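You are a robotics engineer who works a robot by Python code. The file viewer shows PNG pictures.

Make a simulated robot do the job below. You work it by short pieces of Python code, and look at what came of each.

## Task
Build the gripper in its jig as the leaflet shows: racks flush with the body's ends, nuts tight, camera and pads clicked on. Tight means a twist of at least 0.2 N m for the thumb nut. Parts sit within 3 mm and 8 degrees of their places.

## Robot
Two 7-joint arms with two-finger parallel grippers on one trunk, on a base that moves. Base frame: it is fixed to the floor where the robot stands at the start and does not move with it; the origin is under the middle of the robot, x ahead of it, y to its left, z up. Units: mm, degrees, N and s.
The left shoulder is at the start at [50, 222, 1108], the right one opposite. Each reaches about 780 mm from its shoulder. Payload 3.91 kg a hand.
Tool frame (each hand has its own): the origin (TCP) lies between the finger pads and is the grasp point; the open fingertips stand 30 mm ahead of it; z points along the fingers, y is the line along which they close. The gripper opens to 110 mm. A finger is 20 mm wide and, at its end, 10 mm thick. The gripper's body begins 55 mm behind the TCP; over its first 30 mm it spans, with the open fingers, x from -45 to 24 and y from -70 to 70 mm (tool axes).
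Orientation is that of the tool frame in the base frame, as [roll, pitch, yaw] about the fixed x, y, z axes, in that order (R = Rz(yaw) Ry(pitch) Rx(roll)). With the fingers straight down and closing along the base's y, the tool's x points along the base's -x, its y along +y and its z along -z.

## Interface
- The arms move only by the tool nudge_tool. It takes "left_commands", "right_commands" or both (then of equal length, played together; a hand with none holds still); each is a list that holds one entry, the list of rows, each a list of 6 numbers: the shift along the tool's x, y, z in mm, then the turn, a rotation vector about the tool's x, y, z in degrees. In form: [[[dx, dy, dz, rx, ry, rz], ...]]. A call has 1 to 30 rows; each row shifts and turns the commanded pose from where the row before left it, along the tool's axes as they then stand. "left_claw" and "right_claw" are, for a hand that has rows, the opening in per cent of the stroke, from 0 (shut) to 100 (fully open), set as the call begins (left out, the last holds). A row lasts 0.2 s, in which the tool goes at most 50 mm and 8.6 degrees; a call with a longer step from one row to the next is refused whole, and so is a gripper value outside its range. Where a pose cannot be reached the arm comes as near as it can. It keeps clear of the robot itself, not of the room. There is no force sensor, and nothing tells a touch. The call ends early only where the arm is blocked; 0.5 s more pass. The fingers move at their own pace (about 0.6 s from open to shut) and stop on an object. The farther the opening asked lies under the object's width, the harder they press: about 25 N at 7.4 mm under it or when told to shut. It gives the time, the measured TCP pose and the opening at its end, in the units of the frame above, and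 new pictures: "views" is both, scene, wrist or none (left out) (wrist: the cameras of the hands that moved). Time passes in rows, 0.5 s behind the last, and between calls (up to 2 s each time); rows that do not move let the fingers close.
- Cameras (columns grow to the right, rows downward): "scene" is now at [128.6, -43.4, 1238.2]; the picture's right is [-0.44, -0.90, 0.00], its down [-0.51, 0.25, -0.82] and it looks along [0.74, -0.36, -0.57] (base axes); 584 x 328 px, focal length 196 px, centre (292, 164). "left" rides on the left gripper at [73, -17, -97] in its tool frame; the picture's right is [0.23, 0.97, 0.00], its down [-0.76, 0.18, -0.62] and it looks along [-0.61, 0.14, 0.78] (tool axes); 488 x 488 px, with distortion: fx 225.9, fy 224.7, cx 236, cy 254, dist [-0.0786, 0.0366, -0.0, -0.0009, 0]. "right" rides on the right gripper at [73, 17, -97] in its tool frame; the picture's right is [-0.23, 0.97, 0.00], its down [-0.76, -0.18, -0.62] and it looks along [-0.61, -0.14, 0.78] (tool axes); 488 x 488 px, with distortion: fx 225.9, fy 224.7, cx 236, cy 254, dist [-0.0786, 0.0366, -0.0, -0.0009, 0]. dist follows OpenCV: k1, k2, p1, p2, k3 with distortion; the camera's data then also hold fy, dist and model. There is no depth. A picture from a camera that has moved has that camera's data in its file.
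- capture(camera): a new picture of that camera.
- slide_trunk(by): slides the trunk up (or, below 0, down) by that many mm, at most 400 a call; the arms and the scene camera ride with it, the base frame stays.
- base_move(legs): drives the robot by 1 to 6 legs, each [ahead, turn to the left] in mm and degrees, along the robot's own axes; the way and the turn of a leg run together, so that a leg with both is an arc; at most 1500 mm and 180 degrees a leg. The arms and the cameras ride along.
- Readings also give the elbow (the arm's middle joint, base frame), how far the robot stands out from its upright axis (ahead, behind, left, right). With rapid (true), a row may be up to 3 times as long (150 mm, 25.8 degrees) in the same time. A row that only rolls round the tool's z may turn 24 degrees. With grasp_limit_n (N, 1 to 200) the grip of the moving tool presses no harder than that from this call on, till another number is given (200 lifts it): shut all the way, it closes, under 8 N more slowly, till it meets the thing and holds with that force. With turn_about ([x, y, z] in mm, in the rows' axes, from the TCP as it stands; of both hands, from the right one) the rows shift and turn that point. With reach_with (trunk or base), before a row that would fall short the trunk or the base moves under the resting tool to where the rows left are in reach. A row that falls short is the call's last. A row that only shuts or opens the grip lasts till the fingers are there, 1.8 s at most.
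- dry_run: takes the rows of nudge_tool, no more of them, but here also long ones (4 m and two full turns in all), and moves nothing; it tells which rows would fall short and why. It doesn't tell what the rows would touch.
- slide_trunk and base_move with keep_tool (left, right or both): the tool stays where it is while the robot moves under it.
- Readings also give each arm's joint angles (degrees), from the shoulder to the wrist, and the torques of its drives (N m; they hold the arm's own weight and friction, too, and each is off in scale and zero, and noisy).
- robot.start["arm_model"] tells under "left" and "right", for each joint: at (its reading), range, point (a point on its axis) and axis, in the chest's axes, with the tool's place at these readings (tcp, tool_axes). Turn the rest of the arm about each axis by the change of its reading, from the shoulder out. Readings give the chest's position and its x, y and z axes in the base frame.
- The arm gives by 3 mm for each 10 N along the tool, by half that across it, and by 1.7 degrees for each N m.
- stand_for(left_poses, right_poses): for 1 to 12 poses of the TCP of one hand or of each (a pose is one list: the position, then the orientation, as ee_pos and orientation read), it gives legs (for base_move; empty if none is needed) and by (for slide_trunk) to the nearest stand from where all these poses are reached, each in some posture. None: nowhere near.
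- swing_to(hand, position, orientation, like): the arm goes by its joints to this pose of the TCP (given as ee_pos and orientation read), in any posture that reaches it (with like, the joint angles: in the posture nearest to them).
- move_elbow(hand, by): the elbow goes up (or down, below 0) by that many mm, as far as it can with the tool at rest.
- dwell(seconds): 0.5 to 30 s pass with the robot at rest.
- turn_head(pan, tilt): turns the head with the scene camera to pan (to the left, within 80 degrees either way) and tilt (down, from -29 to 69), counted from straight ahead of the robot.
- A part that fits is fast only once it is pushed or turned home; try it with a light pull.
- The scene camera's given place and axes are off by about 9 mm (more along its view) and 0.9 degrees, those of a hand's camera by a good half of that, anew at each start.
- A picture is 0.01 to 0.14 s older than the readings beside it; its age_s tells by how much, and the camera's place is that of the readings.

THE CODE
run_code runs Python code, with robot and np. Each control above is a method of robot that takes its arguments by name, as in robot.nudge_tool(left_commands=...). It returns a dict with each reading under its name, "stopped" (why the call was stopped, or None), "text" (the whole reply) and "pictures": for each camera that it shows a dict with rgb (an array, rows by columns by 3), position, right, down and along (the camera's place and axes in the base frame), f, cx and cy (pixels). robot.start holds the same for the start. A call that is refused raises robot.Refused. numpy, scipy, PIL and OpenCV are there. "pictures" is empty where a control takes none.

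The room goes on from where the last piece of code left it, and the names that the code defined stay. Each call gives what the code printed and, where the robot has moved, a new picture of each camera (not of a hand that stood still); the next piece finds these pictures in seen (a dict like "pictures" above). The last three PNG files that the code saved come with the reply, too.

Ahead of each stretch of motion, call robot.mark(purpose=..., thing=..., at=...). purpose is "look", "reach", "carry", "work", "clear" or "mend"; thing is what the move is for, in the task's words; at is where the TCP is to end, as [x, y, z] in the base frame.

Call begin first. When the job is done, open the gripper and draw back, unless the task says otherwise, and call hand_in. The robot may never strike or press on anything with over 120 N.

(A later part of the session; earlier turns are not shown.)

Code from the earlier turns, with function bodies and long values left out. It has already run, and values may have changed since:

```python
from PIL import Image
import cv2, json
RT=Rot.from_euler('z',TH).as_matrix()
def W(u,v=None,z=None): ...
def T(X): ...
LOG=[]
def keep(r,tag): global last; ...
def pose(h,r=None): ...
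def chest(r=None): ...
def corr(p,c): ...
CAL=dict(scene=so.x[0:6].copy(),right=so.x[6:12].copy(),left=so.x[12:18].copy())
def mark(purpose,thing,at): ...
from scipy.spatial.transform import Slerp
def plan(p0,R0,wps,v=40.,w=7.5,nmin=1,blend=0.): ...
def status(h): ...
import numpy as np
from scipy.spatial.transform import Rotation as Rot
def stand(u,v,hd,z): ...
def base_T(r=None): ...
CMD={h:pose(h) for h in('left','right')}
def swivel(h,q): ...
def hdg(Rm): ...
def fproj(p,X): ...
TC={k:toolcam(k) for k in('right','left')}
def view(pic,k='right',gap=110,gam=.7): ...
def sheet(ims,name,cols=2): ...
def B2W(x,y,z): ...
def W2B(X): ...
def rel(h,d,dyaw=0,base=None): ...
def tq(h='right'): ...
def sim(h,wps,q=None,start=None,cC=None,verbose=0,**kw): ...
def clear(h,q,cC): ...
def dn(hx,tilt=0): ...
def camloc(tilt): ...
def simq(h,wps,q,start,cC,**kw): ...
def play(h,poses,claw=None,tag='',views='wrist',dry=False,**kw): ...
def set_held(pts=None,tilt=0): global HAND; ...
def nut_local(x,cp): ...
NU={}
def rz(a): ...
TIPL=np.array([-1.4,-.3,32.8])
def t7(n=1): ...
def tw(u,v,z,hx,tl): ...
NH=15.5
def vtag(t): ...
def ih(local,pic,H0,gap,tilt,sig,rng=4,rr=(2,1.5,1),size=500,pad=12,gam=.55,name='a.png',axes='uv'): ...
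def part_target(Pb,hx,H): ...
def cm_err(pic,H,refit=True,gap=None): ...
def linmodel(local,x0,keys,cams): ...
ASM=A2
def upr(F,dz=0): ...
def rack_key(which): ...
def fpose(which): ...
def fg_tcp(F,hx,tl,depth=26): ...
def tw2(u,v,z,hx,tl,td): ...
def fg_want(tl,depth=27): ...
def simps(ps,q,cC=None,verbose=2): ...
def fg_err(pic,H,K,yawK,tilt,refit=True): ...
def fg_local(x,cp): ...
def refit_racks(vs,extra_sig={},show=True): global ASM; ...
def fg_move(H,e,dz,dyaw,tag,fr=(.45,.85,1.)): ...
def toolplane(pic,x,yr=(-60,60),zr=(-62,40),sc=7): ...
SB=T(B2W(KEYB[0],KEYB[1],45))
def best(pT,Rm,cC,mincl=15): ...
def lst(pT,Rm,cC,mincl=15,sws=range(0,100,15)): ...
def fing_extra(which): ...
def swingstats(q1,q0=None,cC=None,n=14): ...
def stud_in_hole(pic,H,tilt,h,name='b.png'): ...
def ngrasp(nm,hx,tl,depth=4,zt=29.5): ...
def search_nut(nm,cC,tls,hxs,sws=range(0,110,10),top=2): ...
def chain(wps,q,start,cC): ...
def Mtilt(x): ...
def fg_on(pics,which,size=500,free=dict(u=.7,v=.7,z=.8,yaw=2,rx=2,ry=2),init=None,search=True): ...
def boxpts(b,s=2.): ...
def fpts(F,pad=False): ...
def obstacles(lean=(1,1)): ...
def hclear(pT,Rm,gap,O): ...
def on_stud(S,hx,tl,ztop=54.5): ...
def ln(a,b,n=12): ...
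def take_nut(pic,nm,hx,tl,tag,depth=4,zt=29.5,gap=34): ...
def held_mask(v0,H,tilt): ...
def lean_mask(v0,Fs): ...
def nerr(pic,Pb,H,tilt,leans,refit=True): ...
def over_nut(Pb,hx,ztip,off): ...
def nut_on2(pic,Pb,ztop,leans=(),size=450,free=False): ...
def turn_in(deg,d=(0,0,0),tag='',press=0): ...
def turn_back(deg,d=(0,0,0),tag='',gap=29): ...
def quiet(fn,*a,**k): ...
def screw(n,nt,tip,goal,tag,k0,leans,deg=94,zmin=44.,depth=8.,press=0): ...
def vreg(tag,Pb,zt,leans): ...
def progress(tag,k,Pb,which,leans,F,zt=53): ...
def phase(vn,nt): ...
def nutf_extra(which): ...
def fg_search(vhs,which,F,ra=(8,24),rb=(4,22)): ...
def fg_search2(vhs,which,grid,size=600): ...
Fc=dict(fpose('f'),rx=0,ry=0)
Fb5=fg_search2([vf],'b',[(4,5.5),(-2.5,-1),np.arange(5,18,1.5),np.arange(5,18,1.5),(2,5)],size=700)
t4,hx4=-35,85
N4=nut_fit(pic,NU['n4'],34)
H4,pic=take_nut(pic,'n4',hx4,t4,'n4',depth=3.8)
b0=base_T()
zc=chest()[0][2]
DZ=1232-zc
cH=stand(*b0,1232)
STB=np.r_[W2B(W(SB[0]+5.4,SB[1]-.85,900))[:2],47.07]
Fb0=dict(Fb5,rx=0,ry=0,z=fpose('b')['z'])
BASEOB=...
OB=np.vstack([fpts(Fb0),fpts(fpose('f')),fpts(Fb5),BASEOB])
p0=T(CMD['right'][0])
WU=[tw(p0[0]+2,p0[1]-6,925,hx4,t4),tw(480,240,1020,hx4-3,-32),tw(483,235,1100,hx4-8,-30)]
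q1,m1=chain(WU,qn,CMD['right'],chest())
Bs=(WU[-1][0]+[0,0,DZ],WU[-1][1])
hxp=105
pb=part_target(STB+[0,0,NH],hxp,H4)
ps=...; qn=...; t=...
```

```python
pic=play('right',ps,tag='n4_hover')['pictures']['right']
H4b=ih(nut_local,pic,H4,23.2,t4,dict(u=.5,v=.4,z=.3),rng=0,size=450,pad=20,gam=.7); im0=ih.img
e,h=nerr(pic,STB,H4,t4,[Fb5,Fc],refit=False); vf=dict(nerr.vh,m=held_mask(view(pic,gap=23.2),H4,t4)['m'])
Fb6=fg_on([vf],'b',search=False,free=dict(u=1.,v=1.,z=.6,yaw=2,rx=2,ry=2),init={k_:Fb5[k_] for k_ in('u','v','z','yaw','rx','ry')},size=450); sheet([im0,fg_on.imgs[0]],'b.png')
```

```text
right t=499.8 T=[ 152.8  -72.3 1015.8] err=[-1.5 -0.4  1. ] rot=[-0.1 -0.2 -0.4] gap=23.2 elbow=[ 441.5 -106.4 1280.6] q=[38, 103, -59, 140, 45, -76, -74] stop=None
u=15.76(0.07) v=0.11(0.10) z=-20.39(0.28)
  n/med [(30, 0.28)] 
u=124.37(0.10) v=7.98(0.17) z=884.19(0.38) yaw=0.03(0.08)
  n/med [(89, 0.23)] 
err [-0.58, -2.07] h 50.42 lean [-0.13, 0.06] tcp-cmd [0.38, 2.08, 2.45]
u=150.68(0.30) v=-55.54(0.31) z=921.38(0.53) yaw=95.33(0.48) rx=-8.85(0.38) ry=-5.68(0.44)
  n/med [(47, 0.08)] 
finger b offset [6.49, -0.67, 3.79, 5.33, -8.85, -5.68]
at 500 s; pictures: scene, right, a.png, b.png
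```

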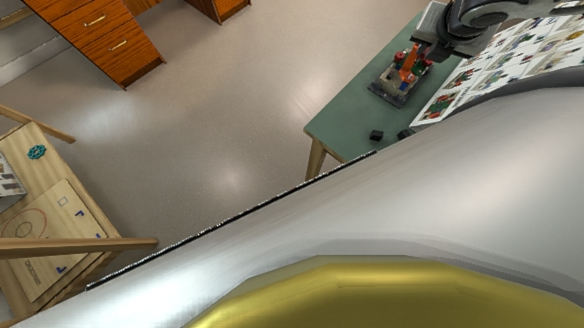

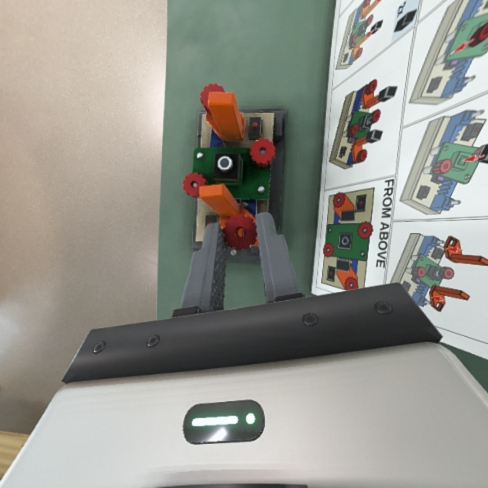

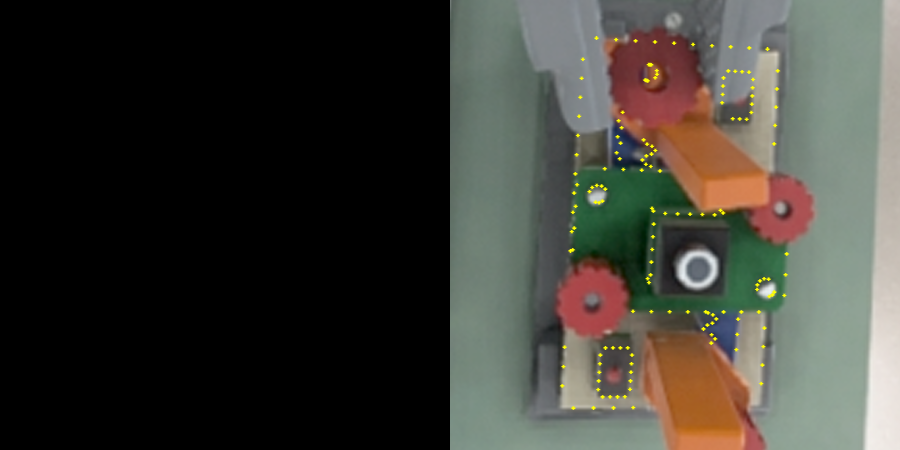

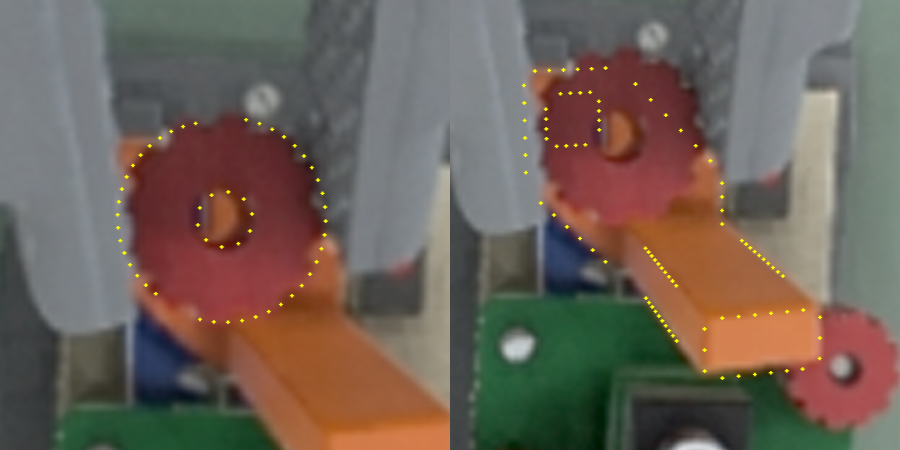

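```python
H4=dict(H4,u=15.74,v=.05,z=-20.5)
pic=play('right',[rel('right',[e[0],e[1],-(h-3.2)*f]) for f in(.3,.7,.92,1)],tag='n4_s1')['pictures']['right']; e,h=nerr(pic,STB,H4,t4,[Fb5,Fc])
```

```text
right t=500.9 T=[153.8 -73.8 968.1] err=[0.  0.2 0.6] rot=[-0.1 -0.2 -0.4] gap=23.2 elbow=[ 423.7  -95.2 1257.5] q=[32, 98, -64, 137, 34, -74, -68] stop=None
u=15.86(0.08) v=-0.13(0.10) z=-20.41(0.29)
  n/med [(27, 0.36)] 
u=124.05(0.07) v=7.37(0.14) z=885.44(0.24) yaw=0.09(0.06)
  n/med [(103, 0.22)] 
err [0.57, -0.36] h 0.22 lean [-0.13, 0.01] tcp-cmd [-0.16, 2.39, -0.58]
at 501 s; pictures: scene, right, a.png
```

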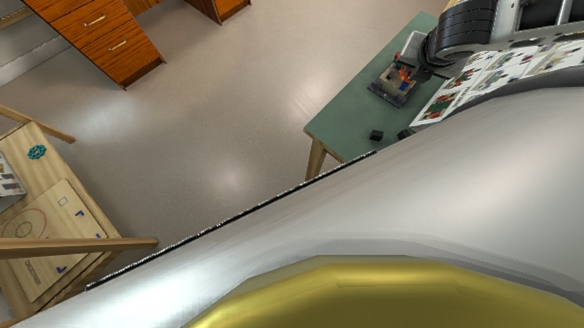

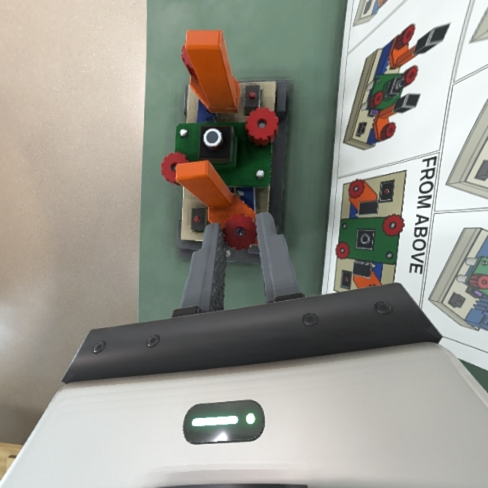

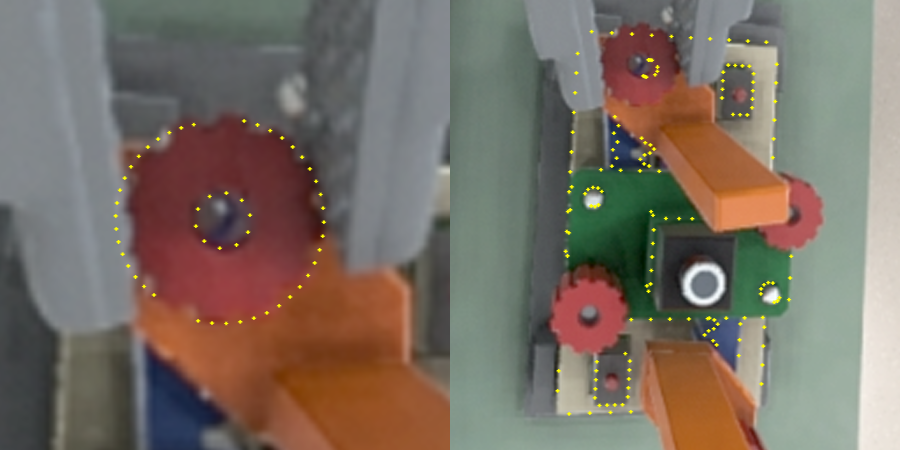

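```python
def bore_view(pic,H,tilt,name='b.png',sc=40,half=8):
    M=(RT.T@dn(0,tilt)); tc_=corr(TC['right'],CAL['right']); hx=hdg(CMD['right'][1]); cp=camloc(tilt)
    a,b=np.meshgrid(np.arange(-half,half,1/sc)+.5/sc,-(np.arange(-half,half,1/sc)+.5/sc)); L=np.stack([a,b,np.full(a.shape,-NH)],-1)@rz(-hx).T+[H['u'],H['v'],H['z']]
    uv=fproj(tc_,L@M)-.5; im=cv2.remap((255*(pic['rgb']/255.)**.55).astype(np.uint8),uv[...,0].astype(np.float32),uv[...,1].astype(np.float32),cv2.INTER_CUBIC); n=half*sc
    cv2.circle(im,(n,n),int(3.2*sc),(255,255,0),1); o=np.array([H['u'],H['v'],H['z']]); s=(cp[2]-o[2]+NH)/(cp[2]-o[2]); c=rz(hx)@((o-cp)*(s-1))
    cv2.circle(im,(int(n+c[0]*sc),int(n-c[1]*sc)),int(3.2*s*sc),(0,255,255),1); Image.fromarray(im).save(name)
bore_view(pic,H4,t4)
```

```text
at 501 s; pictures: b.png
```

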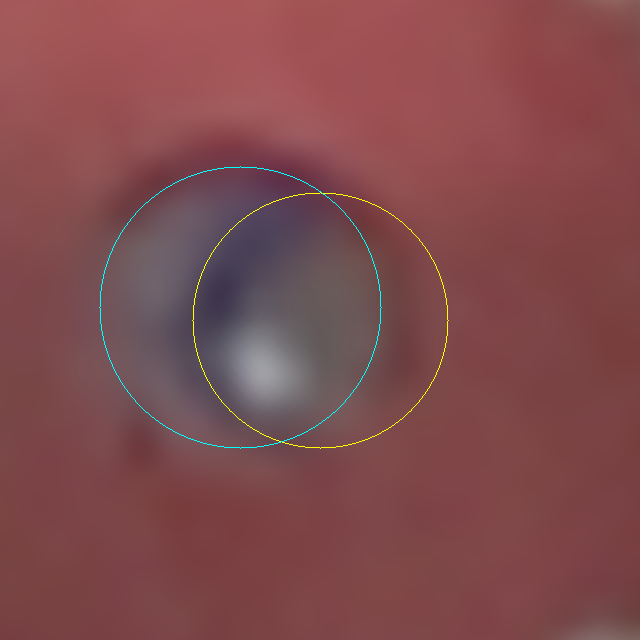

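```python
pic=play('right',[rel('right',[.7,-.5,0]),rel('right',[.7,-.5,-2]),rel('right',[.7,-.5,-4])],tag='n4_in1')['pictures']['right']; tq(); e,h=nerr(pic,STB,H4,t4,[Fb5,Fc]); bore_view(pic,H4,t4)
```

```text
right t=501.9 T=[154.5 -75.  964.8] err=[ 0.  -0.5  1.3] rot=[-0.1 -0.2 -0.4] gap=23.2 elbow=[ 423.8  -95.6 1251.4] q=[32, 97, -64, 137, 34, -74, -68] stop=None
  torques [3.54, 11.08, 3.37, 1.06, -0.6, -0.17, 0.0]
u=15.66(0.08) v=-0.12(0.11) z=-20.45(0.28)
  n/med [(30, 0.41)] 
u=124.57(0.07) v=8.34(0.12) z=881.35(0.22) yaw=0.06(0.06)
  n/med [(104, 0.25)] 
err [-0.33, 1.22] h -1.83 lean [-0.21, 0.16] tcp-cmd [0.05, 1.42, 1.41]
at 502 s; pictures: scene, right, a.png, b.png
```

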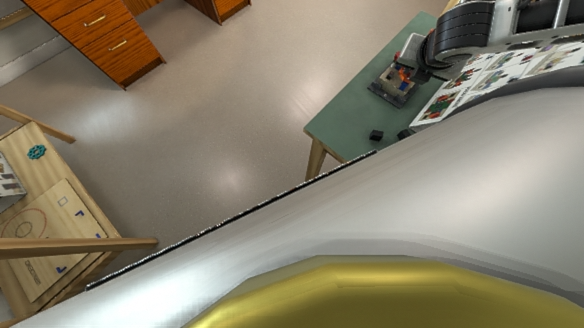

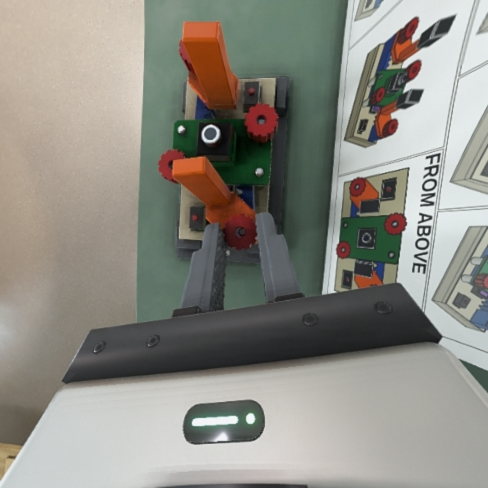

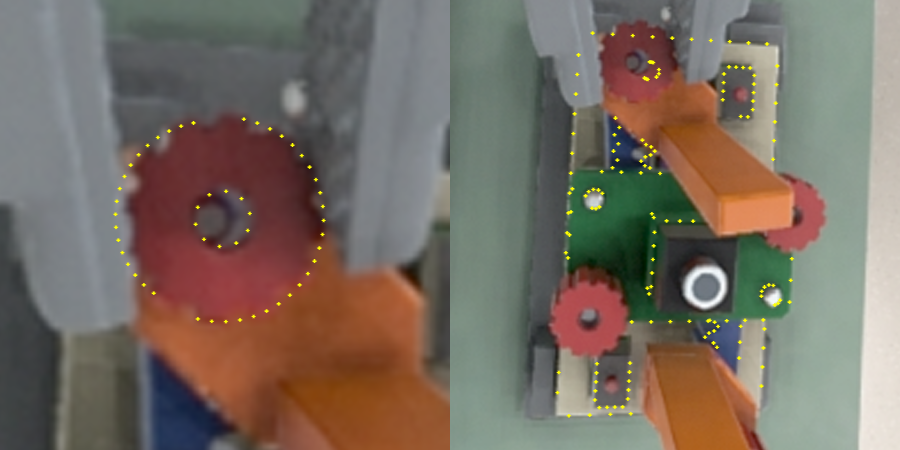

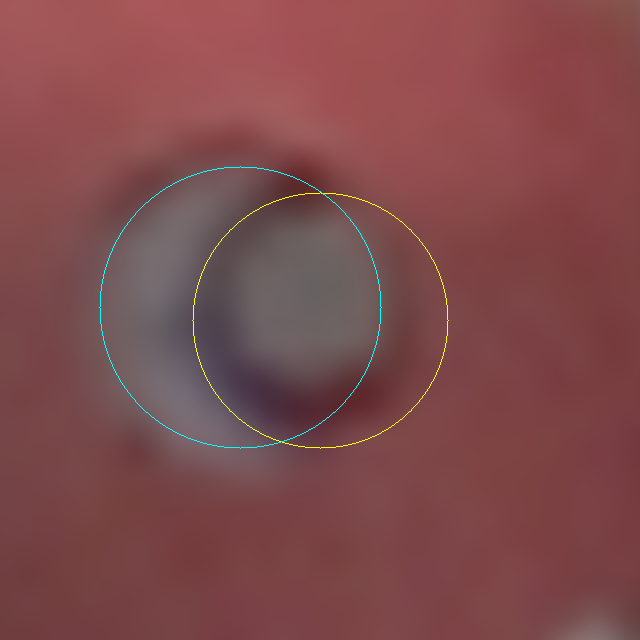

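```python
pic=play('right',[rel('right',[-.1,.7,-.5]),rel('right',[-.1,.7,-3.3])],tag='n4_in2')['pictures']['right']; tq(); e,h=nerr(pic,STB,H4,t4,[Fb5,Fc])
```

```text
right t=502.6 T=[153.9 -74.2 961.6] err=[-0.4 -0.5  1.4] rot=[-0.1 -0.2 -0.4] gap=23.2 elbow=[ 421.6  -93.  1251.3] q=[32, 97, -65, 136, 33, -74, -68] stop=None
  torques [3.55, 11.22, 3.42, 1.35, -0.55, -0.16, 0.0]
u=15.64(0.08) v=-0.06(0.10) z=-20.44(0.28)
  n/med [(30, 0.44)] 
u=125.95(0.06) v=7.47(0.11) z=883.99(0.19) yaw=0.17(0.06)
  n/med [(104, 0.28)] 
err [0.63, -0.19] h -5.99 lean [-0.02, 0.06] tcp-cmd [-0.73, 2.06, 0.51]
at 503 s; pictures: scene, a.png
```

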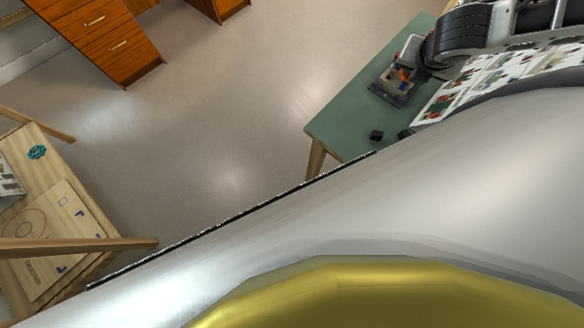

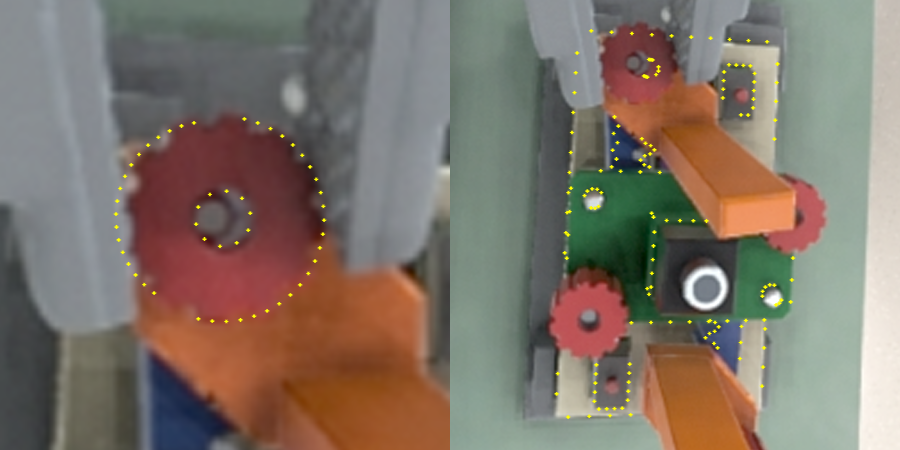

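```python
pic=play('right',[rel('right',[0,0,-1.6]),rel('right',[0,0,-3.2])],tag='n4_in3')['pictures']['right']; tq(); e,h=nerr(pic,STB,H4,t4,[Fb5,Fc])
vf=dict(nerr.vh,m=held_mask(view(pic,gap=23.2),H4,t4)['m']); Fb6=fg_on([vf],'b',search=False,free=dict(u=1.,v=1.,z=.8,yaw=2,rx=2,ry=2),init={k_:Fb5[k_] for k_ in('u','v','z','yaw','rx','ry')},size=450); Image.fromarray(fg_on.imgs[0]).save('b.png')
set_held(); qn=np.array(last['right_joint angles'],float); off=np.array([-.3,1.5,.3])
for hxs in (150,160,166):
    pt=over_nut(STB,hxs,47,off); q,i=simq('right',[tw(*pt,hxs,0)],qn,CMD['right'],chest()); q2,i2=simq('right',[tw(*pt,80,0)],q,tw(*pt,hxs,0),chest()); print(hxs,q.round().tolist(),i['arm'],i['jm'],i['sw'],q2.round().tolist(),i2['arm'],i2['sw'])
print([(hx,round(hclear(over_nut(STB,hx,45,0),dn(hx,0),29,OB),1)) for hx in range(65,190,5)])
```

```text
right t=503.3 T=[154.5 -74.1 960.4] err=[ 0.1 -0.3  3.4] rot=[ 0.  -0.2 -0.4] gap=23.2 elbow=[ 419.9  -93.4 1248.9] q=[32, 97, -65, 136, 33, -74, -67] stop=None
  torques [2.67, 9.34, 2.76, 0.99, -0.21, 0.02, 0.01]
u=15.67(0.08) v=0.13(0.11) z=-20.38(0.28)
  n/med [(31, 0.56)] 
u=125.11(0.06) v=8.61(0.11) z=884.78(0.20) yaw=0.17(0.06)
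  n/med [(105, 0.31)] 
err [0.54, -0.08] h -7.58 lean [-0.09, -0.07] tcp-cmd [-0.7, 1.86, 2.08]
u=149.33(0.19) v=-56.17(0.23) z=920.18(0.45) yaw=93.58(0.32) rx=-7.26(0.23) ry=-5.07(0.22)
  n/med [(59, 0.11)] 
finger b offset [5.13, -1.3, 2.59, 3.58, -7.26, -5.07]
150 [34.0, 96.0, -53.0, 113.0, 87.0, -70.0, -153.0] 46 19 75 [34.0, 96.0, -53.0, 113.0, 87.0, -71.0, -83.0] 62 75
160 [32.0, 96.0, -52.0, 113.0, 87.0, -70.0, -163.0] 46 9 75 [33.0, 96.0, -52.0, 113.0, 87.0, -70.0, -83.0] 62 75
166 [32.0, 96.0, -51.0, 113.0, 87.0, -70.0, -169.0] 46 3 74 [32.0, 96.0, -51.0, 113.0, 87.0, -70.0, -83.0] 63 75
[(65, np.float64(-0.1)), (70, np.float64(1.0)), (75, np.float64(3.0)), (80, np.float64(5.1)), (85, np.float64(5.9)), (90, np.float64(6.2)), (95, np.float64(6.6)), (100, np.float64(7.2)), (105, np.float64(7.5)), (110, np.float64(7.2)), (115, np.float64(7.0)), (120, np.float64(6.9)), (125, np.float64(6.8)), (130, np.float64(6.8)), (135, np.float64(6.8)), (140, np.float64(6.8)), (145, np.float64(6.8)), (150, np.float64(6.8)), (155, np.float64(6.9)), (160, np.float64(7.0)), (165, np.float64(6.3)), (170, np.float64(4.6)), (175, np.float64(2.9)), (180, np.float64(1.0)), (185, np.float64(-1.0))]
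at 503 s; pictures: scene, a.png, b.png
```

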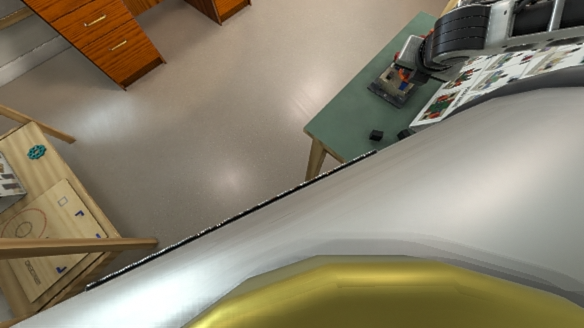

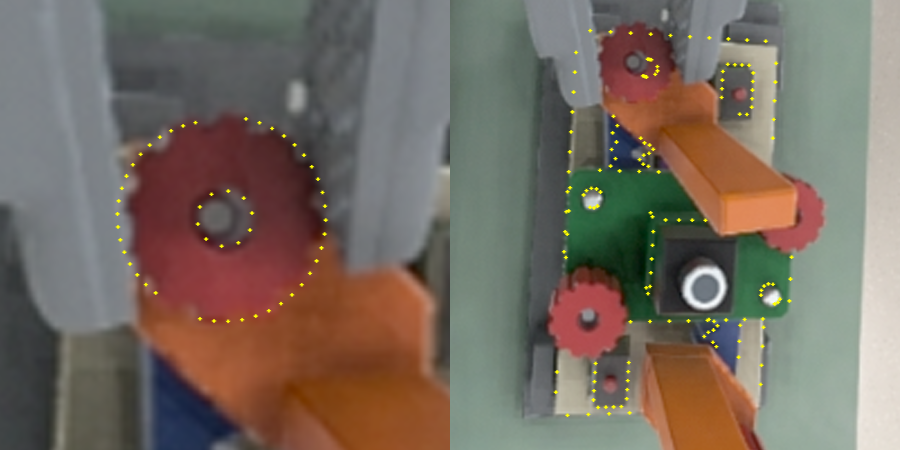

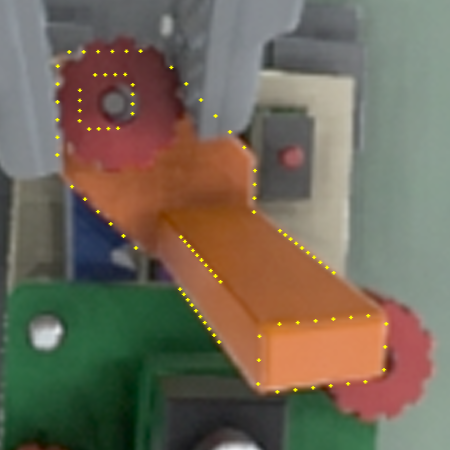

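```python
PNB=np.array([STB[0]-.3,STB[1],47.]); pt=over_nut(PNB,162,47.3,off); tgt=tw(*pt,162,0); mark('work','thumb nut',tgt[0])
b=rel('right',[0,0,2.0]); tipA=b[0]+b[1]@TIPL; tipB=tgt[0]+tgt[1]@TIPL; sl=Slerp([0,1],Rot.from_matrix(np.array([b[1],tgt[1]]))); ps=[b,b]
for s in (.06,.17,.29,.41,.53,.65,.77,.89,.97,1):
    Rm=sl(s).as_matrix(); ps.append((tipA+(tipB-tipA)*s+[0,0,1.2*np.sin(np.pi*s)]-Rm@TIPL,Rm))
print([round(hclear(T(p)+off,R,31,OB),1) for p,R in ps]); print(simps(ps,qn,verbose=4)[1:]); t=play('right',ps,dry=True)
if 'every row' in t:
    pic=play('right',ps,claw=31/1.1,tag='n4_wb')['pictures']['right']; nt,tip=nut_on2(pic,PNB,55,[Fb5,Fc])
```

```text
[np.float64(6.3), np.float64(6.3), np.float64(6.1), np.float64(6.1), np.float64(6.9), np.float64(7.9), np.float64(8.7), np.float64(9.3), np.float64(9.6), np.float64(9.6), np.float64(8.0), np.float64(7.0)]
   [154, -74, 959] 105 [31, 97, -65, 136, 32, -73, -67] sw 69 el [423, -94, 1251] 45 62 0.0
   [155, -69, 962] 123 [32, 103, -62, 132, 48, -60, -94] sw 66 el [435, -103, 1276] 61 64 0.0
   [152, -61, 964] 150 [31, 101, -54, 120, 79, -61, -145] sw 69 el [430, -100, 1273] 71 81 0.0
   [149, -58, 963] 162 [31, 96, -51, 113, 87, -70, -165] sw 74 el [418, -92, 1251] 63 95 0.0
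(np.float64(45.083794344241696), np.float64(61.65053079011629))
every row is in reach
right t=506.1 T=[149.3 -57.8 966.2] err=[ 0.2 -0.3  2.8] rot=[-0.1 -0.1 -0.1] gap=30.9 elbow=[ 418.1  -94.  1254.6] q=[35, 96, -54, 113, 87, -71, -165] stop=None
nut [24.57, -66.69, 54.77] tips [23.38, -65.76, 51.14] hx 161.9 reg [1.1, -0.5, -0.9, -0.1] t7 (0.01, -165.1)
at 506 s; pictures: scene, right, a.png
```

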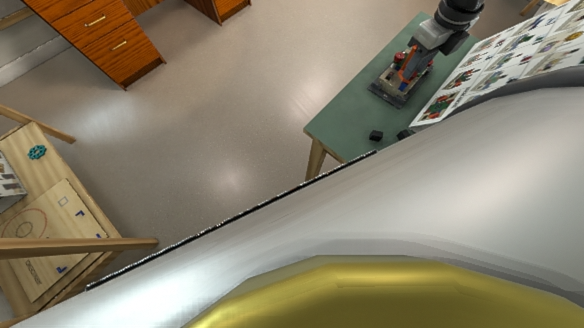

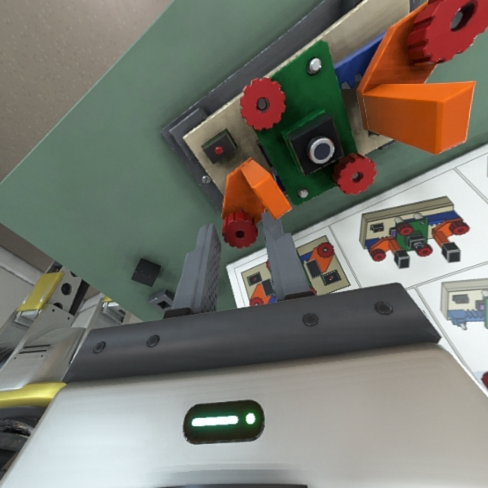

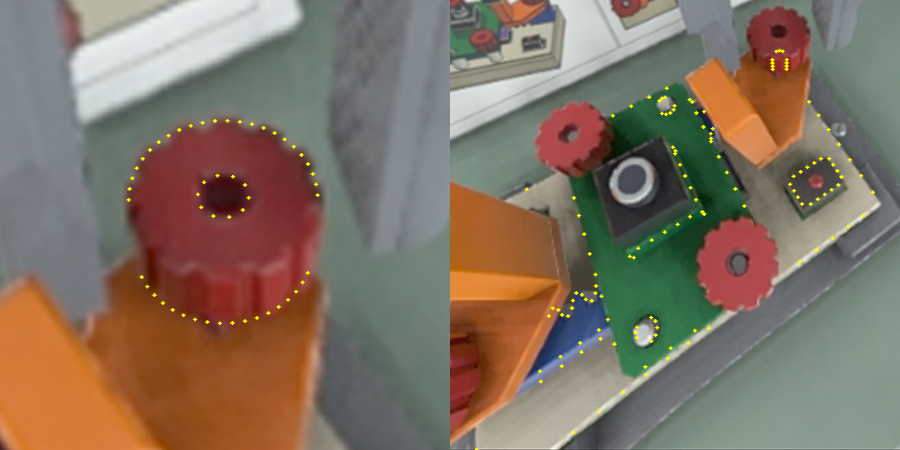

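```python
play('right',[rel('right',[.9,-.7,-2.5]),rel('right',[1.0,-.8,-4.0])],tag='n4_low',views='none')
pic=turn_in(85,(0,0,0),'n4_t1',press=1.5); nt1,tip1=nut_on2(pic,nt,54.3,[Fb5,Fc]); ims=nut_on2.ims
pic=turn_back(85,(0,0,1.2),'n4_b1'); nt,tip=nut_on2(pic,nt1,54.3,[Fb5,Fc]); sheet(ims+nut_on2.ims,'a.png')
```

```text
right t=506.9 T=[150.6 -57.7 961.9] err=[0.5 0.6 2.5] rot=[ 0.1  0.1 -0.2] gap=30.9 elbow=[ 418.7  -91.4 1250.5] q=[35, 96, -55, 113, 87, -70, -165] stop=None
right t=508.5 T=[150.5 -58.  961.5] err=[0.4 0.3 3.6] rot=[-0.  -0.1 -0.1] gap=23.2 elbow=[ 418.7  -91.4 1250.5] q=[34, 96, -54, 113, 87, -70, -80] stop=None
nut [24.45, -66.17, 52.8] tips [24.53, -65.97, 44.25] hx 77.0 reg [-1.6, -0.9, -0.1, -0.0] t7 (0.04, -79.9)
right t=510.0 T=[149.9 -59.7 960.5] err=[-0.1 -1.4  1.4] rot=[-0.3  0.2  0.2] gap=29.4 elbow=[ 418.   -92.1 1252.6] q=[32, 96, -52, 113, 87, -69, -166] stop=None
nut [25.05, -66.24, 54.07] tips [24.62, -65.94, 45.83] hx 162.4 reg [1.9, -0.2, -1.3, -0.3] t7 (-0.04, -165.5)
at 510 s; pictures: scene, right, a.png
```

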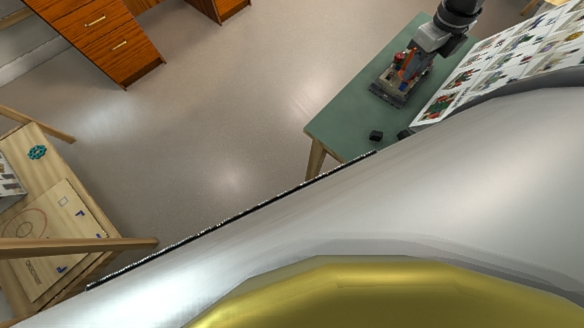

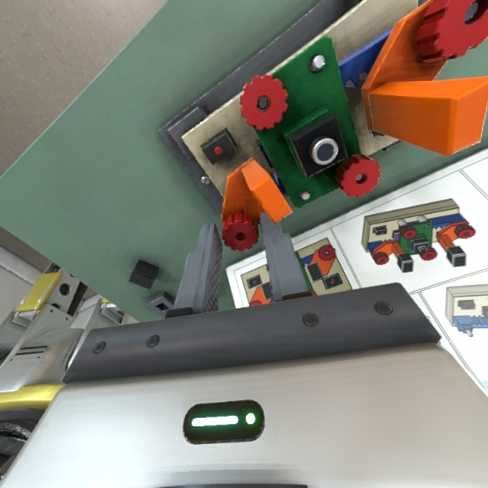

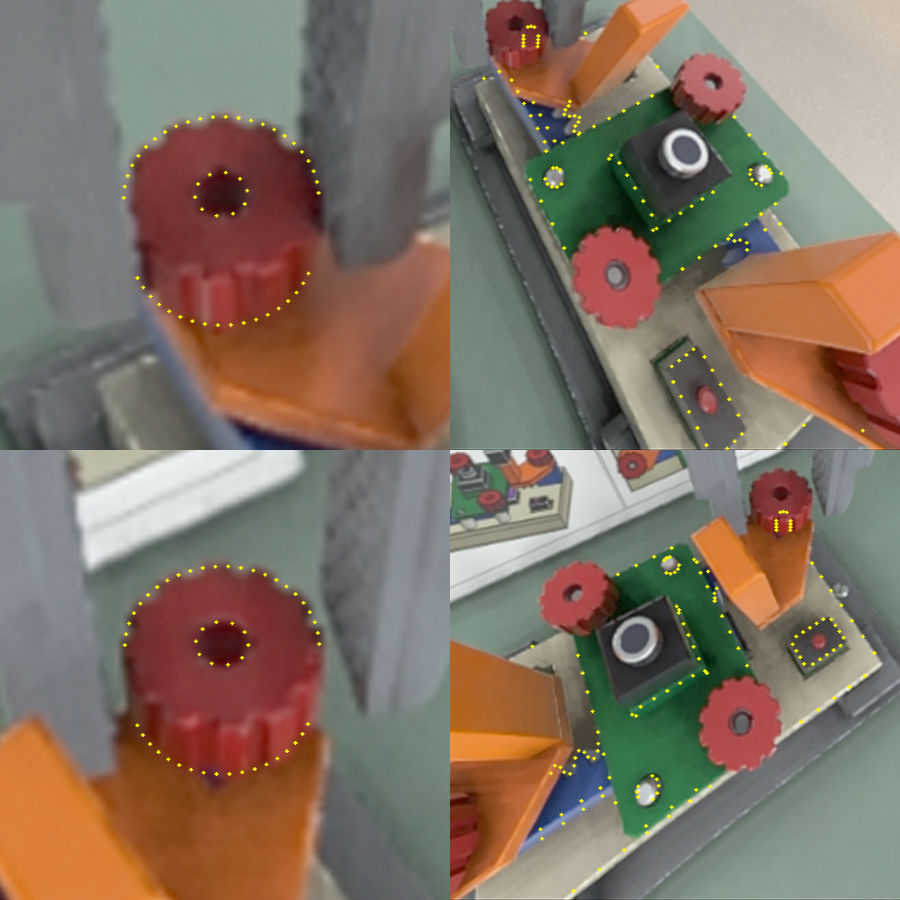

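```python
def turn_in2(deg,drag,tag):
    n=int(np.ceil(deg/23.6)); drag=np.array(drag,float); ps=[CMD['right']]+[rel('right',drag*(k+1)/n,-deg*(k+1)/n) for k in range(n)]
    return play('right',ps,claw=0,tag=tag,grasp_limit_n=200,**({'rapid':True} if drag.any() else {}))['pictures']['right']
def screw2(n,nt,tip,goal,tag,k0,leans,deg,zmin=44.,depth=8.,kdrag=0):
    for k in range(k0,k0+n):
        g_=np.array(goal)-nt[:2]; g_=np.where(abs(g_)>1.0,np.clip(g_,-1.6,1.6),0)*(k>=kdrag)
        pic=quiet(turn_in2,deg,np.r_[g_,0],f'{tag}_t{k}'); tq7=t7()[0]; gap=last['right_finger_gap']
        n1,t1=quiet(nut_on2,pic,nt+np.r_[g_,0],nt[2]-.2,leans); ims=nut_on2.ims
        line=f'{k}: drag {g_.round(1).tolist()} t7 {tq7} end nut {n1.round(1).tolist()} tips {t1.round(1).tolist()}'
        if tq7>.13: print(line,'TIGHT?'); return n1,t1,True
        d=np.r_[((nt-tip)[:2]+(n1-t1)[:2])/2,max(zmin,(n1[2]+nt[2])/2-depth)-(tip[2]+t1[2])/2]; d=np.where(abs(d)>.7,d*.6,0)
        pic=quiet(turn_back,deg,d,f'{tag}_b{k}'); nt,tip=quiet(nut_on2,pic,n1,n1[2]+.3,leans); sheet(ims+nut_on2.ims,'a.png')
        print(line,f'| d {d.round(1).tolist()} back nut {nt.round(1).tolist()} tips {tip.round(1).tolist()} q {np.round(last["right_joint angles"]).astype(int).tolist()} cl {clear("right",np.array(last["right_joint angles"],float),chest())[0]:.0f}')
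        if np.linalg.norm(nt[:2]-tip[:2])>3: print('CHECK'); break
    return nt,tip,False
GB=np.array([19.6,-66.4]); Fbm=dict(fpose('b'),rx=-4,ry=-4)
nt,tip,tight=screw2(6,nt,tip,GB,'n4',2,[Fb5,Fbm,Fc],85,kdrag=4)
Fd=Fb6
for k in (3,5,7): Fd=progress('n4',k,nt[:2]+np.array([1.6*max(0,min(3,6-k)),0]),'b',[Fb5,Fbm,Fc],dict(Fd,u=Fd['u']-(2.5 if k>3 else 0)),zt=53.3)
sheet(fg_on.imgs,'b.png')
```

```text
2: drag [-0.0, 0.0] t7 -0.07 end nut [23.9, -64.9, 53.0] tips [23.5, -65.5, 43.4] | d [0.0, 0.0, 0.6] back nut [23.8, -65.1, 54.6] tips [24.1, -66.3, 46.3] q [34, 96, -54, 113, 87, -70, -165] cl 62
3: drag [-0.0, -0.0] t7 0.04 end nut [23.8, -64.7, 53.6] tips [23.4, -65.9, 44.6] | d [0.0, 0.7, 0.0] back nut [24.2, -65.1, 54.5] tips [25.0, -65.3, 47.1] q [31, 96, -51, 113, 88, -70, -166] cl 64
4: drag [-1.6, -1.3] t7 0.01 end nut [23.0, -64.8, 53.0] tips [22.9, -65.8, 44.9] | d [0.0, 0.0, 0.0] back nut [22.7, -65.3, 54.1] tips [23.3, -67.1, 46.6] q [29, 96, -49, 113, 87, -69, -165] cl 64
5: drag [-1.6, -1.1] t7 -0.01 end nut [22.3, -66.0, 52.8] tips [22.1, -67.2, 45.2] | d [0.0, 0.9, 0.0] back nut [21.8, -66.4, 53.6] tips [21.2, -66.5, 45.8] q [33, 95, -52, 113, 86, -71, -164] cl 61
6: drag [-1.6, 0.0] t7 0.05 end nut [19.1, -66.8, 52.7] tips [18.8, -66.8, 43.8] | d [0.0, 0.0, 0.0] back nut [19.9, -67.7, 53.2] tips [19.6, -67.6, 45.3] q [30, 95, -50, 112, 86, -71, -164] cl 61
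7: drag [0.0, 1.3] t7 0.04 end nut [18.4, -65.0, 51.8] tips [18.6, -65.1, 43.8] | d [0.0, 0.0, 0.0] back nut [19.2, -65.5, 53.4] tips [19.7, -65.5, 45.8] q [32, 95, -51, 112, 87, -71, -165] cl 59
3 nut [24.31, -64.99, 53.89] finger [5.1, -0.2, 2.4, 5.0, -5.4, -5.4]
5 nut [22.53, -66.65, 52.31] finger [3.6, -0.8, 2.0, 3.8, -4.9, -5.4]
7 nut [19.5, -65.62, 52.82] finger [-0.3, -1.5, 1.9, -2.2, -4.3, -5.8]
at 530 s; pictures: scene, right, a.png, b.png
```

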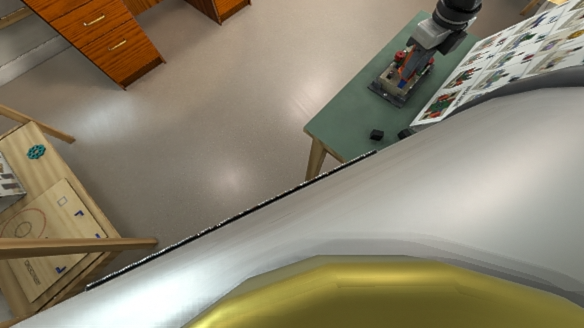

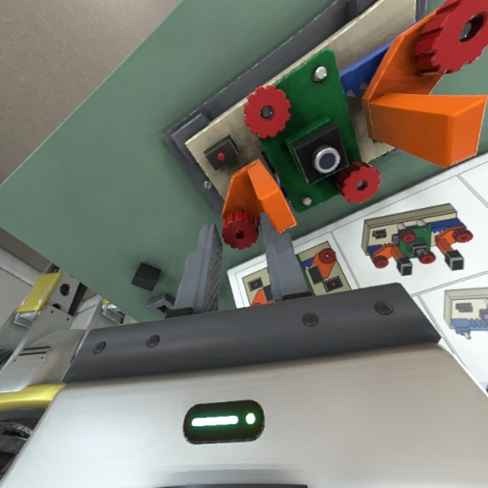

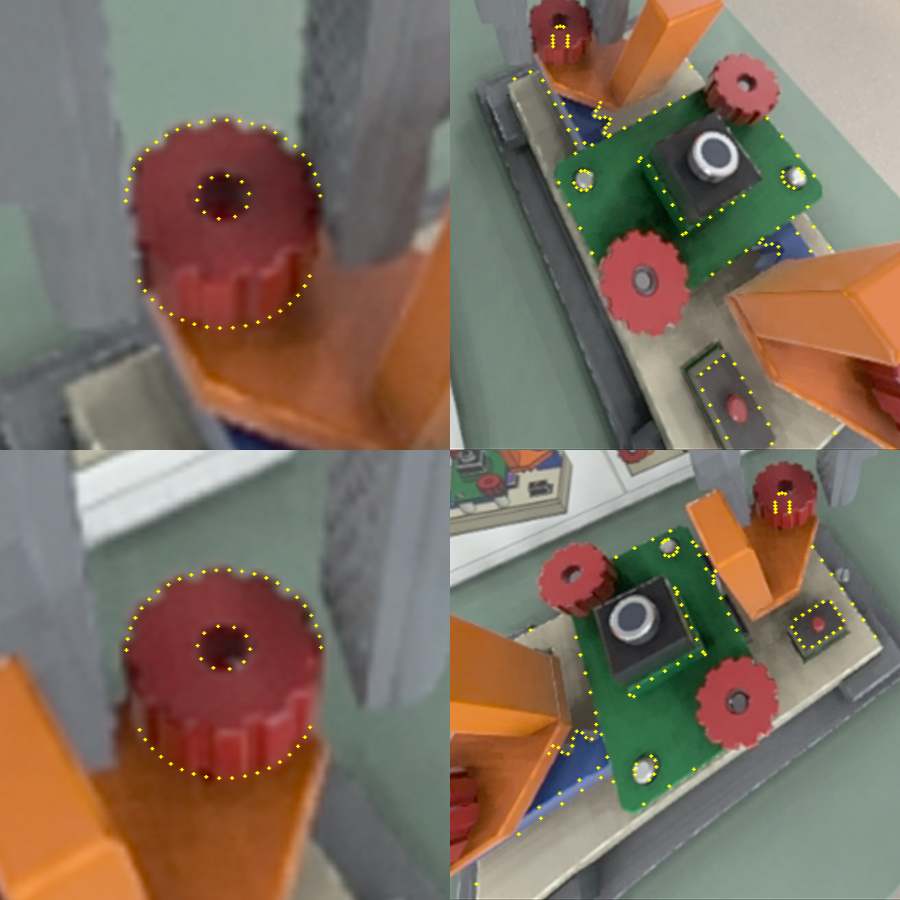

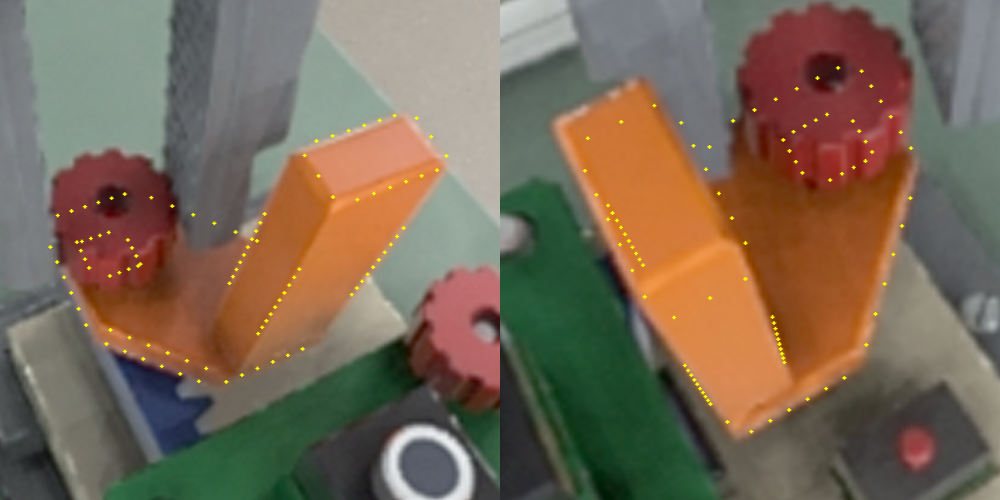

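```python
ASM['rxb']+=19.5-rack_key('b')[0][0]; ASM['rb']+=-66-rack_key('b')[0][1]; Fb0=dict(fpose('b'),rx=0,ry=0); Fbm=dict(fpose('b'),rx=-4,ry=-5)
nt,tip,tight=screw2(7,nt,tip,GB,'n4',8,[Fb0,Fbm,Fc],87,zmin=43.5)
ks=[int(e['tag'][4:]) for e in LOG if e['tag'].startswith('n4_b')]
for k in ks[8::2]: Fd=progress('n4',k,GB,'b',[Fb0,Fbm,Fc],dict(Fd,rx=Fd['rx']+1,ry=Fd['ry']+1),zt=52)
sheet(fg_on.imgs,'b.png')
```

```text
8: drag [0.0, 0.0] t7 -0.04 end nut [19.3, -64.6, 52.1] tips [18.8, -65.4, 43.8] | d [0.0, 0.0, 0.0] back nut [18.9, -64.9, 53.8] tips [20.6, -65.2, 46.7] q [29, 96, -48, 112, 88, -71, -165] cl 61
9: drag [0.0, -1.5] t7 0.01 end nut [19.3, -65.8, 52.4] tips [18.8, -67.2, 45.5] | d [0.0, 0.5, -0.6] back nut [19.4, -66.0, 53.9] tips [20.4, -65.9, 44.5] q [27, 96, -46, 112, 87, -70, -165] cl 61
10: drag [0.0, 0.0] t7 -0.09 end nut [19.7, -65.6, 52.6] tips [19.4, -66.6, 43.0] | d [0.0, 0.0, 0.9] back nut [20.0, -66.6, 52.7] tips [19.0, -65.8, 45.9] q [25, 95, -44, 112, 88, -70, -165] cl 62
11: drag [0.0, 0.0] t7 -0.05 end nut [19.1, -67.0, 52.1] tips [19.3, -66.6, 44.6] | d [0.0, 0.0, -0.5] back nut [19.5, -67.8, 52.3] tips [19.9, -66.3, 45.5] q [23, 96, -43, 112, 88, -69, -165] cl 63
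12: drag [0.0, 1.4] t7 0.0 end nut [19.0, -64.5, 51.4] tips [19.0, -64.9, 43.7] | d [0.0, 0.0, -0.5] back nut [19.6, -65.3, 51.6] tips [20.2, -65.7, 45.0] q [26, 96, -45, 112, 87, -70, -165] cl 61
13: drag [0.0, -1.1] t7 0.0 end nut [19.4, -65.6, 50.8] tips [19.0, -66.6, 43.7] | d [0.0, 0.0, -0.5] back nut [19.6, -65.6, 52.0] tips [20.4, -65.8, 44.9] q [24, 96, -44, 113, 88, -69, -165] cl 62
14: drag [0.0, 0.0] t7 -0.04 end nut [19.8, -64.9, 50.6] tips [19.0, -65.8, 43.4] | d [0.0, 0.0, 0.0] back nut [20.1, -65.8, 51.0] tips [20.0, -65.9, 45.1] q [22, 96, -42, 112, 88, -70, -165] cl 62
9 nut [20.01, -66.11, 52.91] finger [0.2, -0.4, 1.3, -1.7, -3.7, -5.6]
11 nut [19.9, -67.82, 51.64] finger [0.1, -1.6, 0.5, -1.0, -3.5, -1.7]
13 nut [19.81, -65.54, 51.5] finger [0.5, -0.8, 0.5, -0.6, -1.8, -0.5]
at 554 s; pictures: scene, a.png, b.png
```

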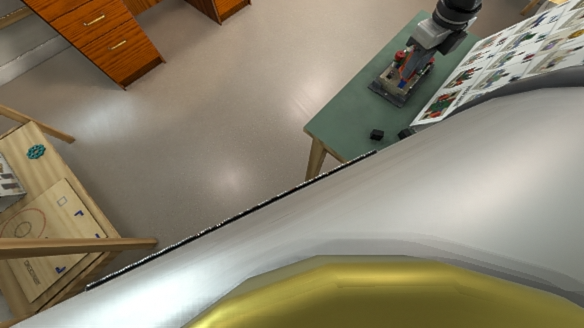

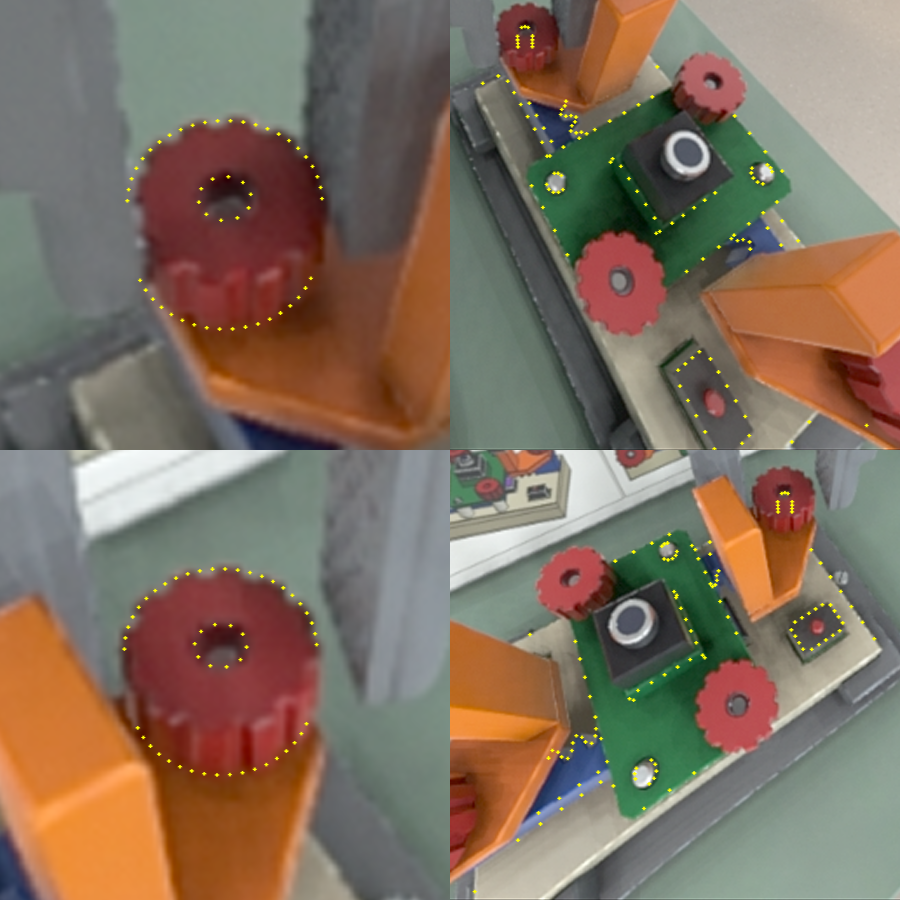

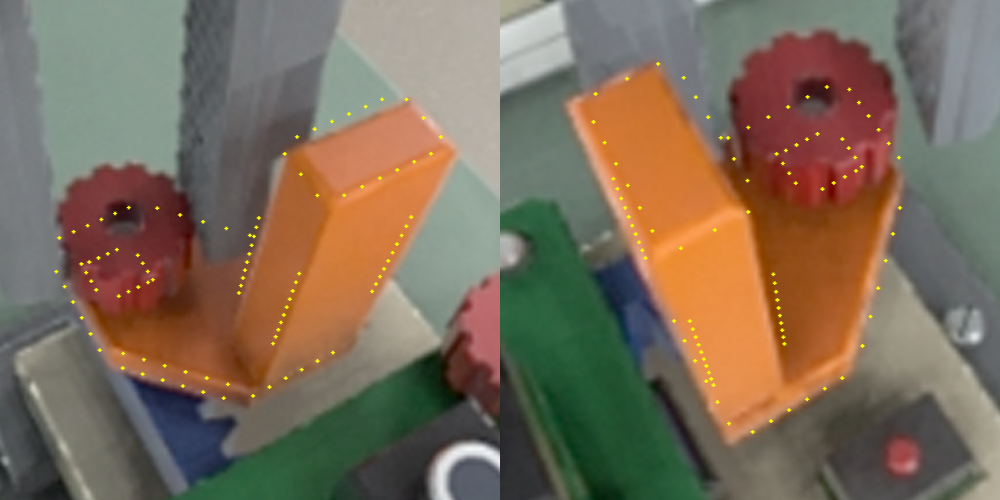

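```python
nt,tip,tight=screw2(5,nt,tip,GB,'n4',15,[Fb0,Fbm,Fc],87,zmin=41.5,depth=9.5,kdrag=99); print(tight); tq(); print('phase',phase(nut_on2.vh,nt))
```

```text
15: drag [0.0, 0.0] t7 -0.02 end nut [19.5, -64.9, 49.8] tips [19.1, -65.6, 42.5] | d [0.0, 0.0, -1.4] back nut [19.7, -65.0, 51.8] tips [19.7, -66.1, 43.6] q [28, 95, -47, 112, 87, -70, -165] cl 61
16: drag [0.0, -0.0] t7 -0.03 end nut [19.4, -64.8, 51.3] tips [19.2, -66.0, 41.9] | d [0.0, 0.7, 0.0] back nut [19.6, -66.1, 51.2] tips [19.7, -66.0, 43.0] q [25, 96, -45, 112, 87, -70, -165] cl 62
17: drag [0.0, 0.0] t7 0.26 end nut [17.4, -66.1, 50.4] tips [17.9, -64.9, 43.2] TIGHT?
True
  torques [4.24, 15.05, 3.62, -0.03, 0.22, -0.54, 0.26]
phase 5.4
at 563 s; pictures: scene, right, a.png
```

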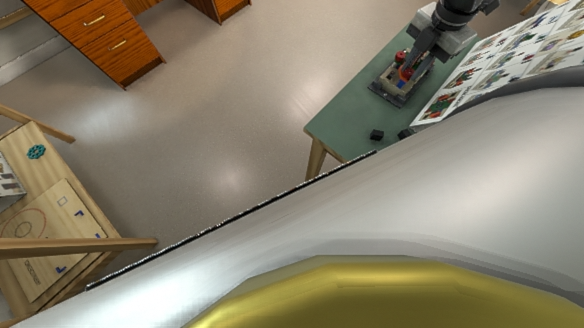

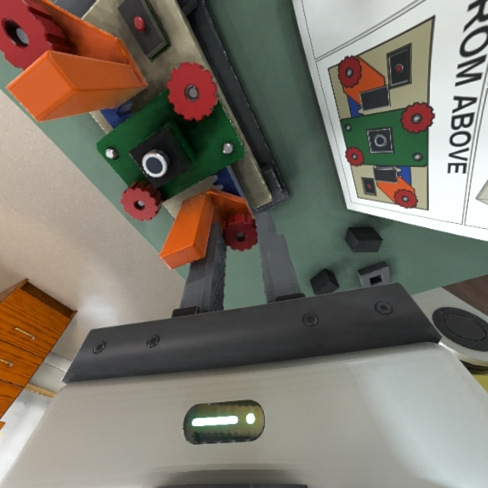

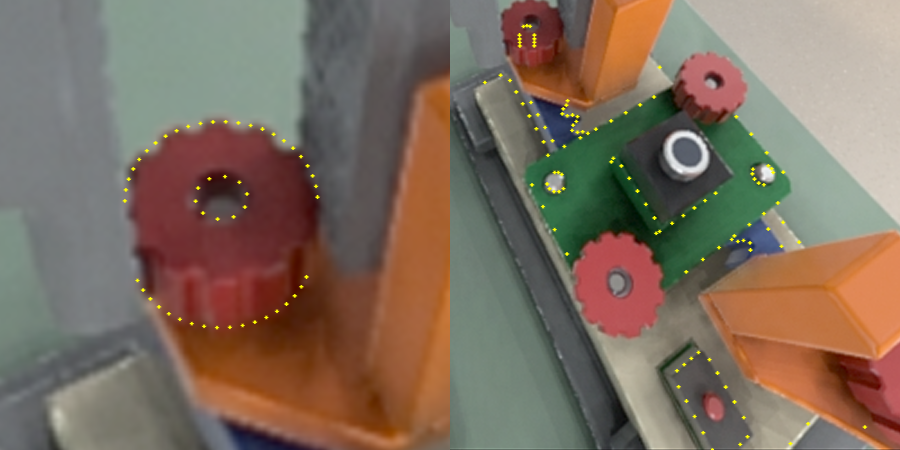

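```python
pic=turn_back(45,(.2,-.6,-2.0),'n4_b17',gap=30)
b=CMD['right']; ps=[b,b]+[rel('right',[0,0,0],-a) for a in (10,23,36,45)]
pic=play('right',ps,claw=0,tag='n4_t18',grasp_limit_n=200)['pictures']['right']; tq(); nt,tip=nut_on2(pic,[17.6,-65.5],50.3,[Fb0,Fc]); print('phase',phase(nut_on2.vh,nt))
```

```text
right t=563.7 T=[145.2 -58.1 957.4] err=[-0.3  0.3  2.2] rot=[-0.   0.1 -0.1] gap=30.7 elbow=[ 412.8  -90.4 1253. ] q=[24, 96, -44, 112, 87, -69, -123] stop=None
right t=565.5 T=[144.6 -58.9 955.3] err=[-0.9 -0.5  0.1] rot=[-0.2  0.4  0.3] gap=23.8 elbow=[ 415.6  -91.6 1247.8] q=[24, 95, -44, 112, 87, -69, -78] stop=None
  torques [3.96, 15.22, 3.62, -0.63, -0.17, -0.55, 0.22]
nut [18.3, -65.76, 50.26] tips [18.42, -65.69, 40.76] hx 75.6 reg [-0.5, -2.1, -0.7, -0.3] t7 (0.22, -78.2)
phase 24.0
at 565 s; pictures: scene, a.png
```

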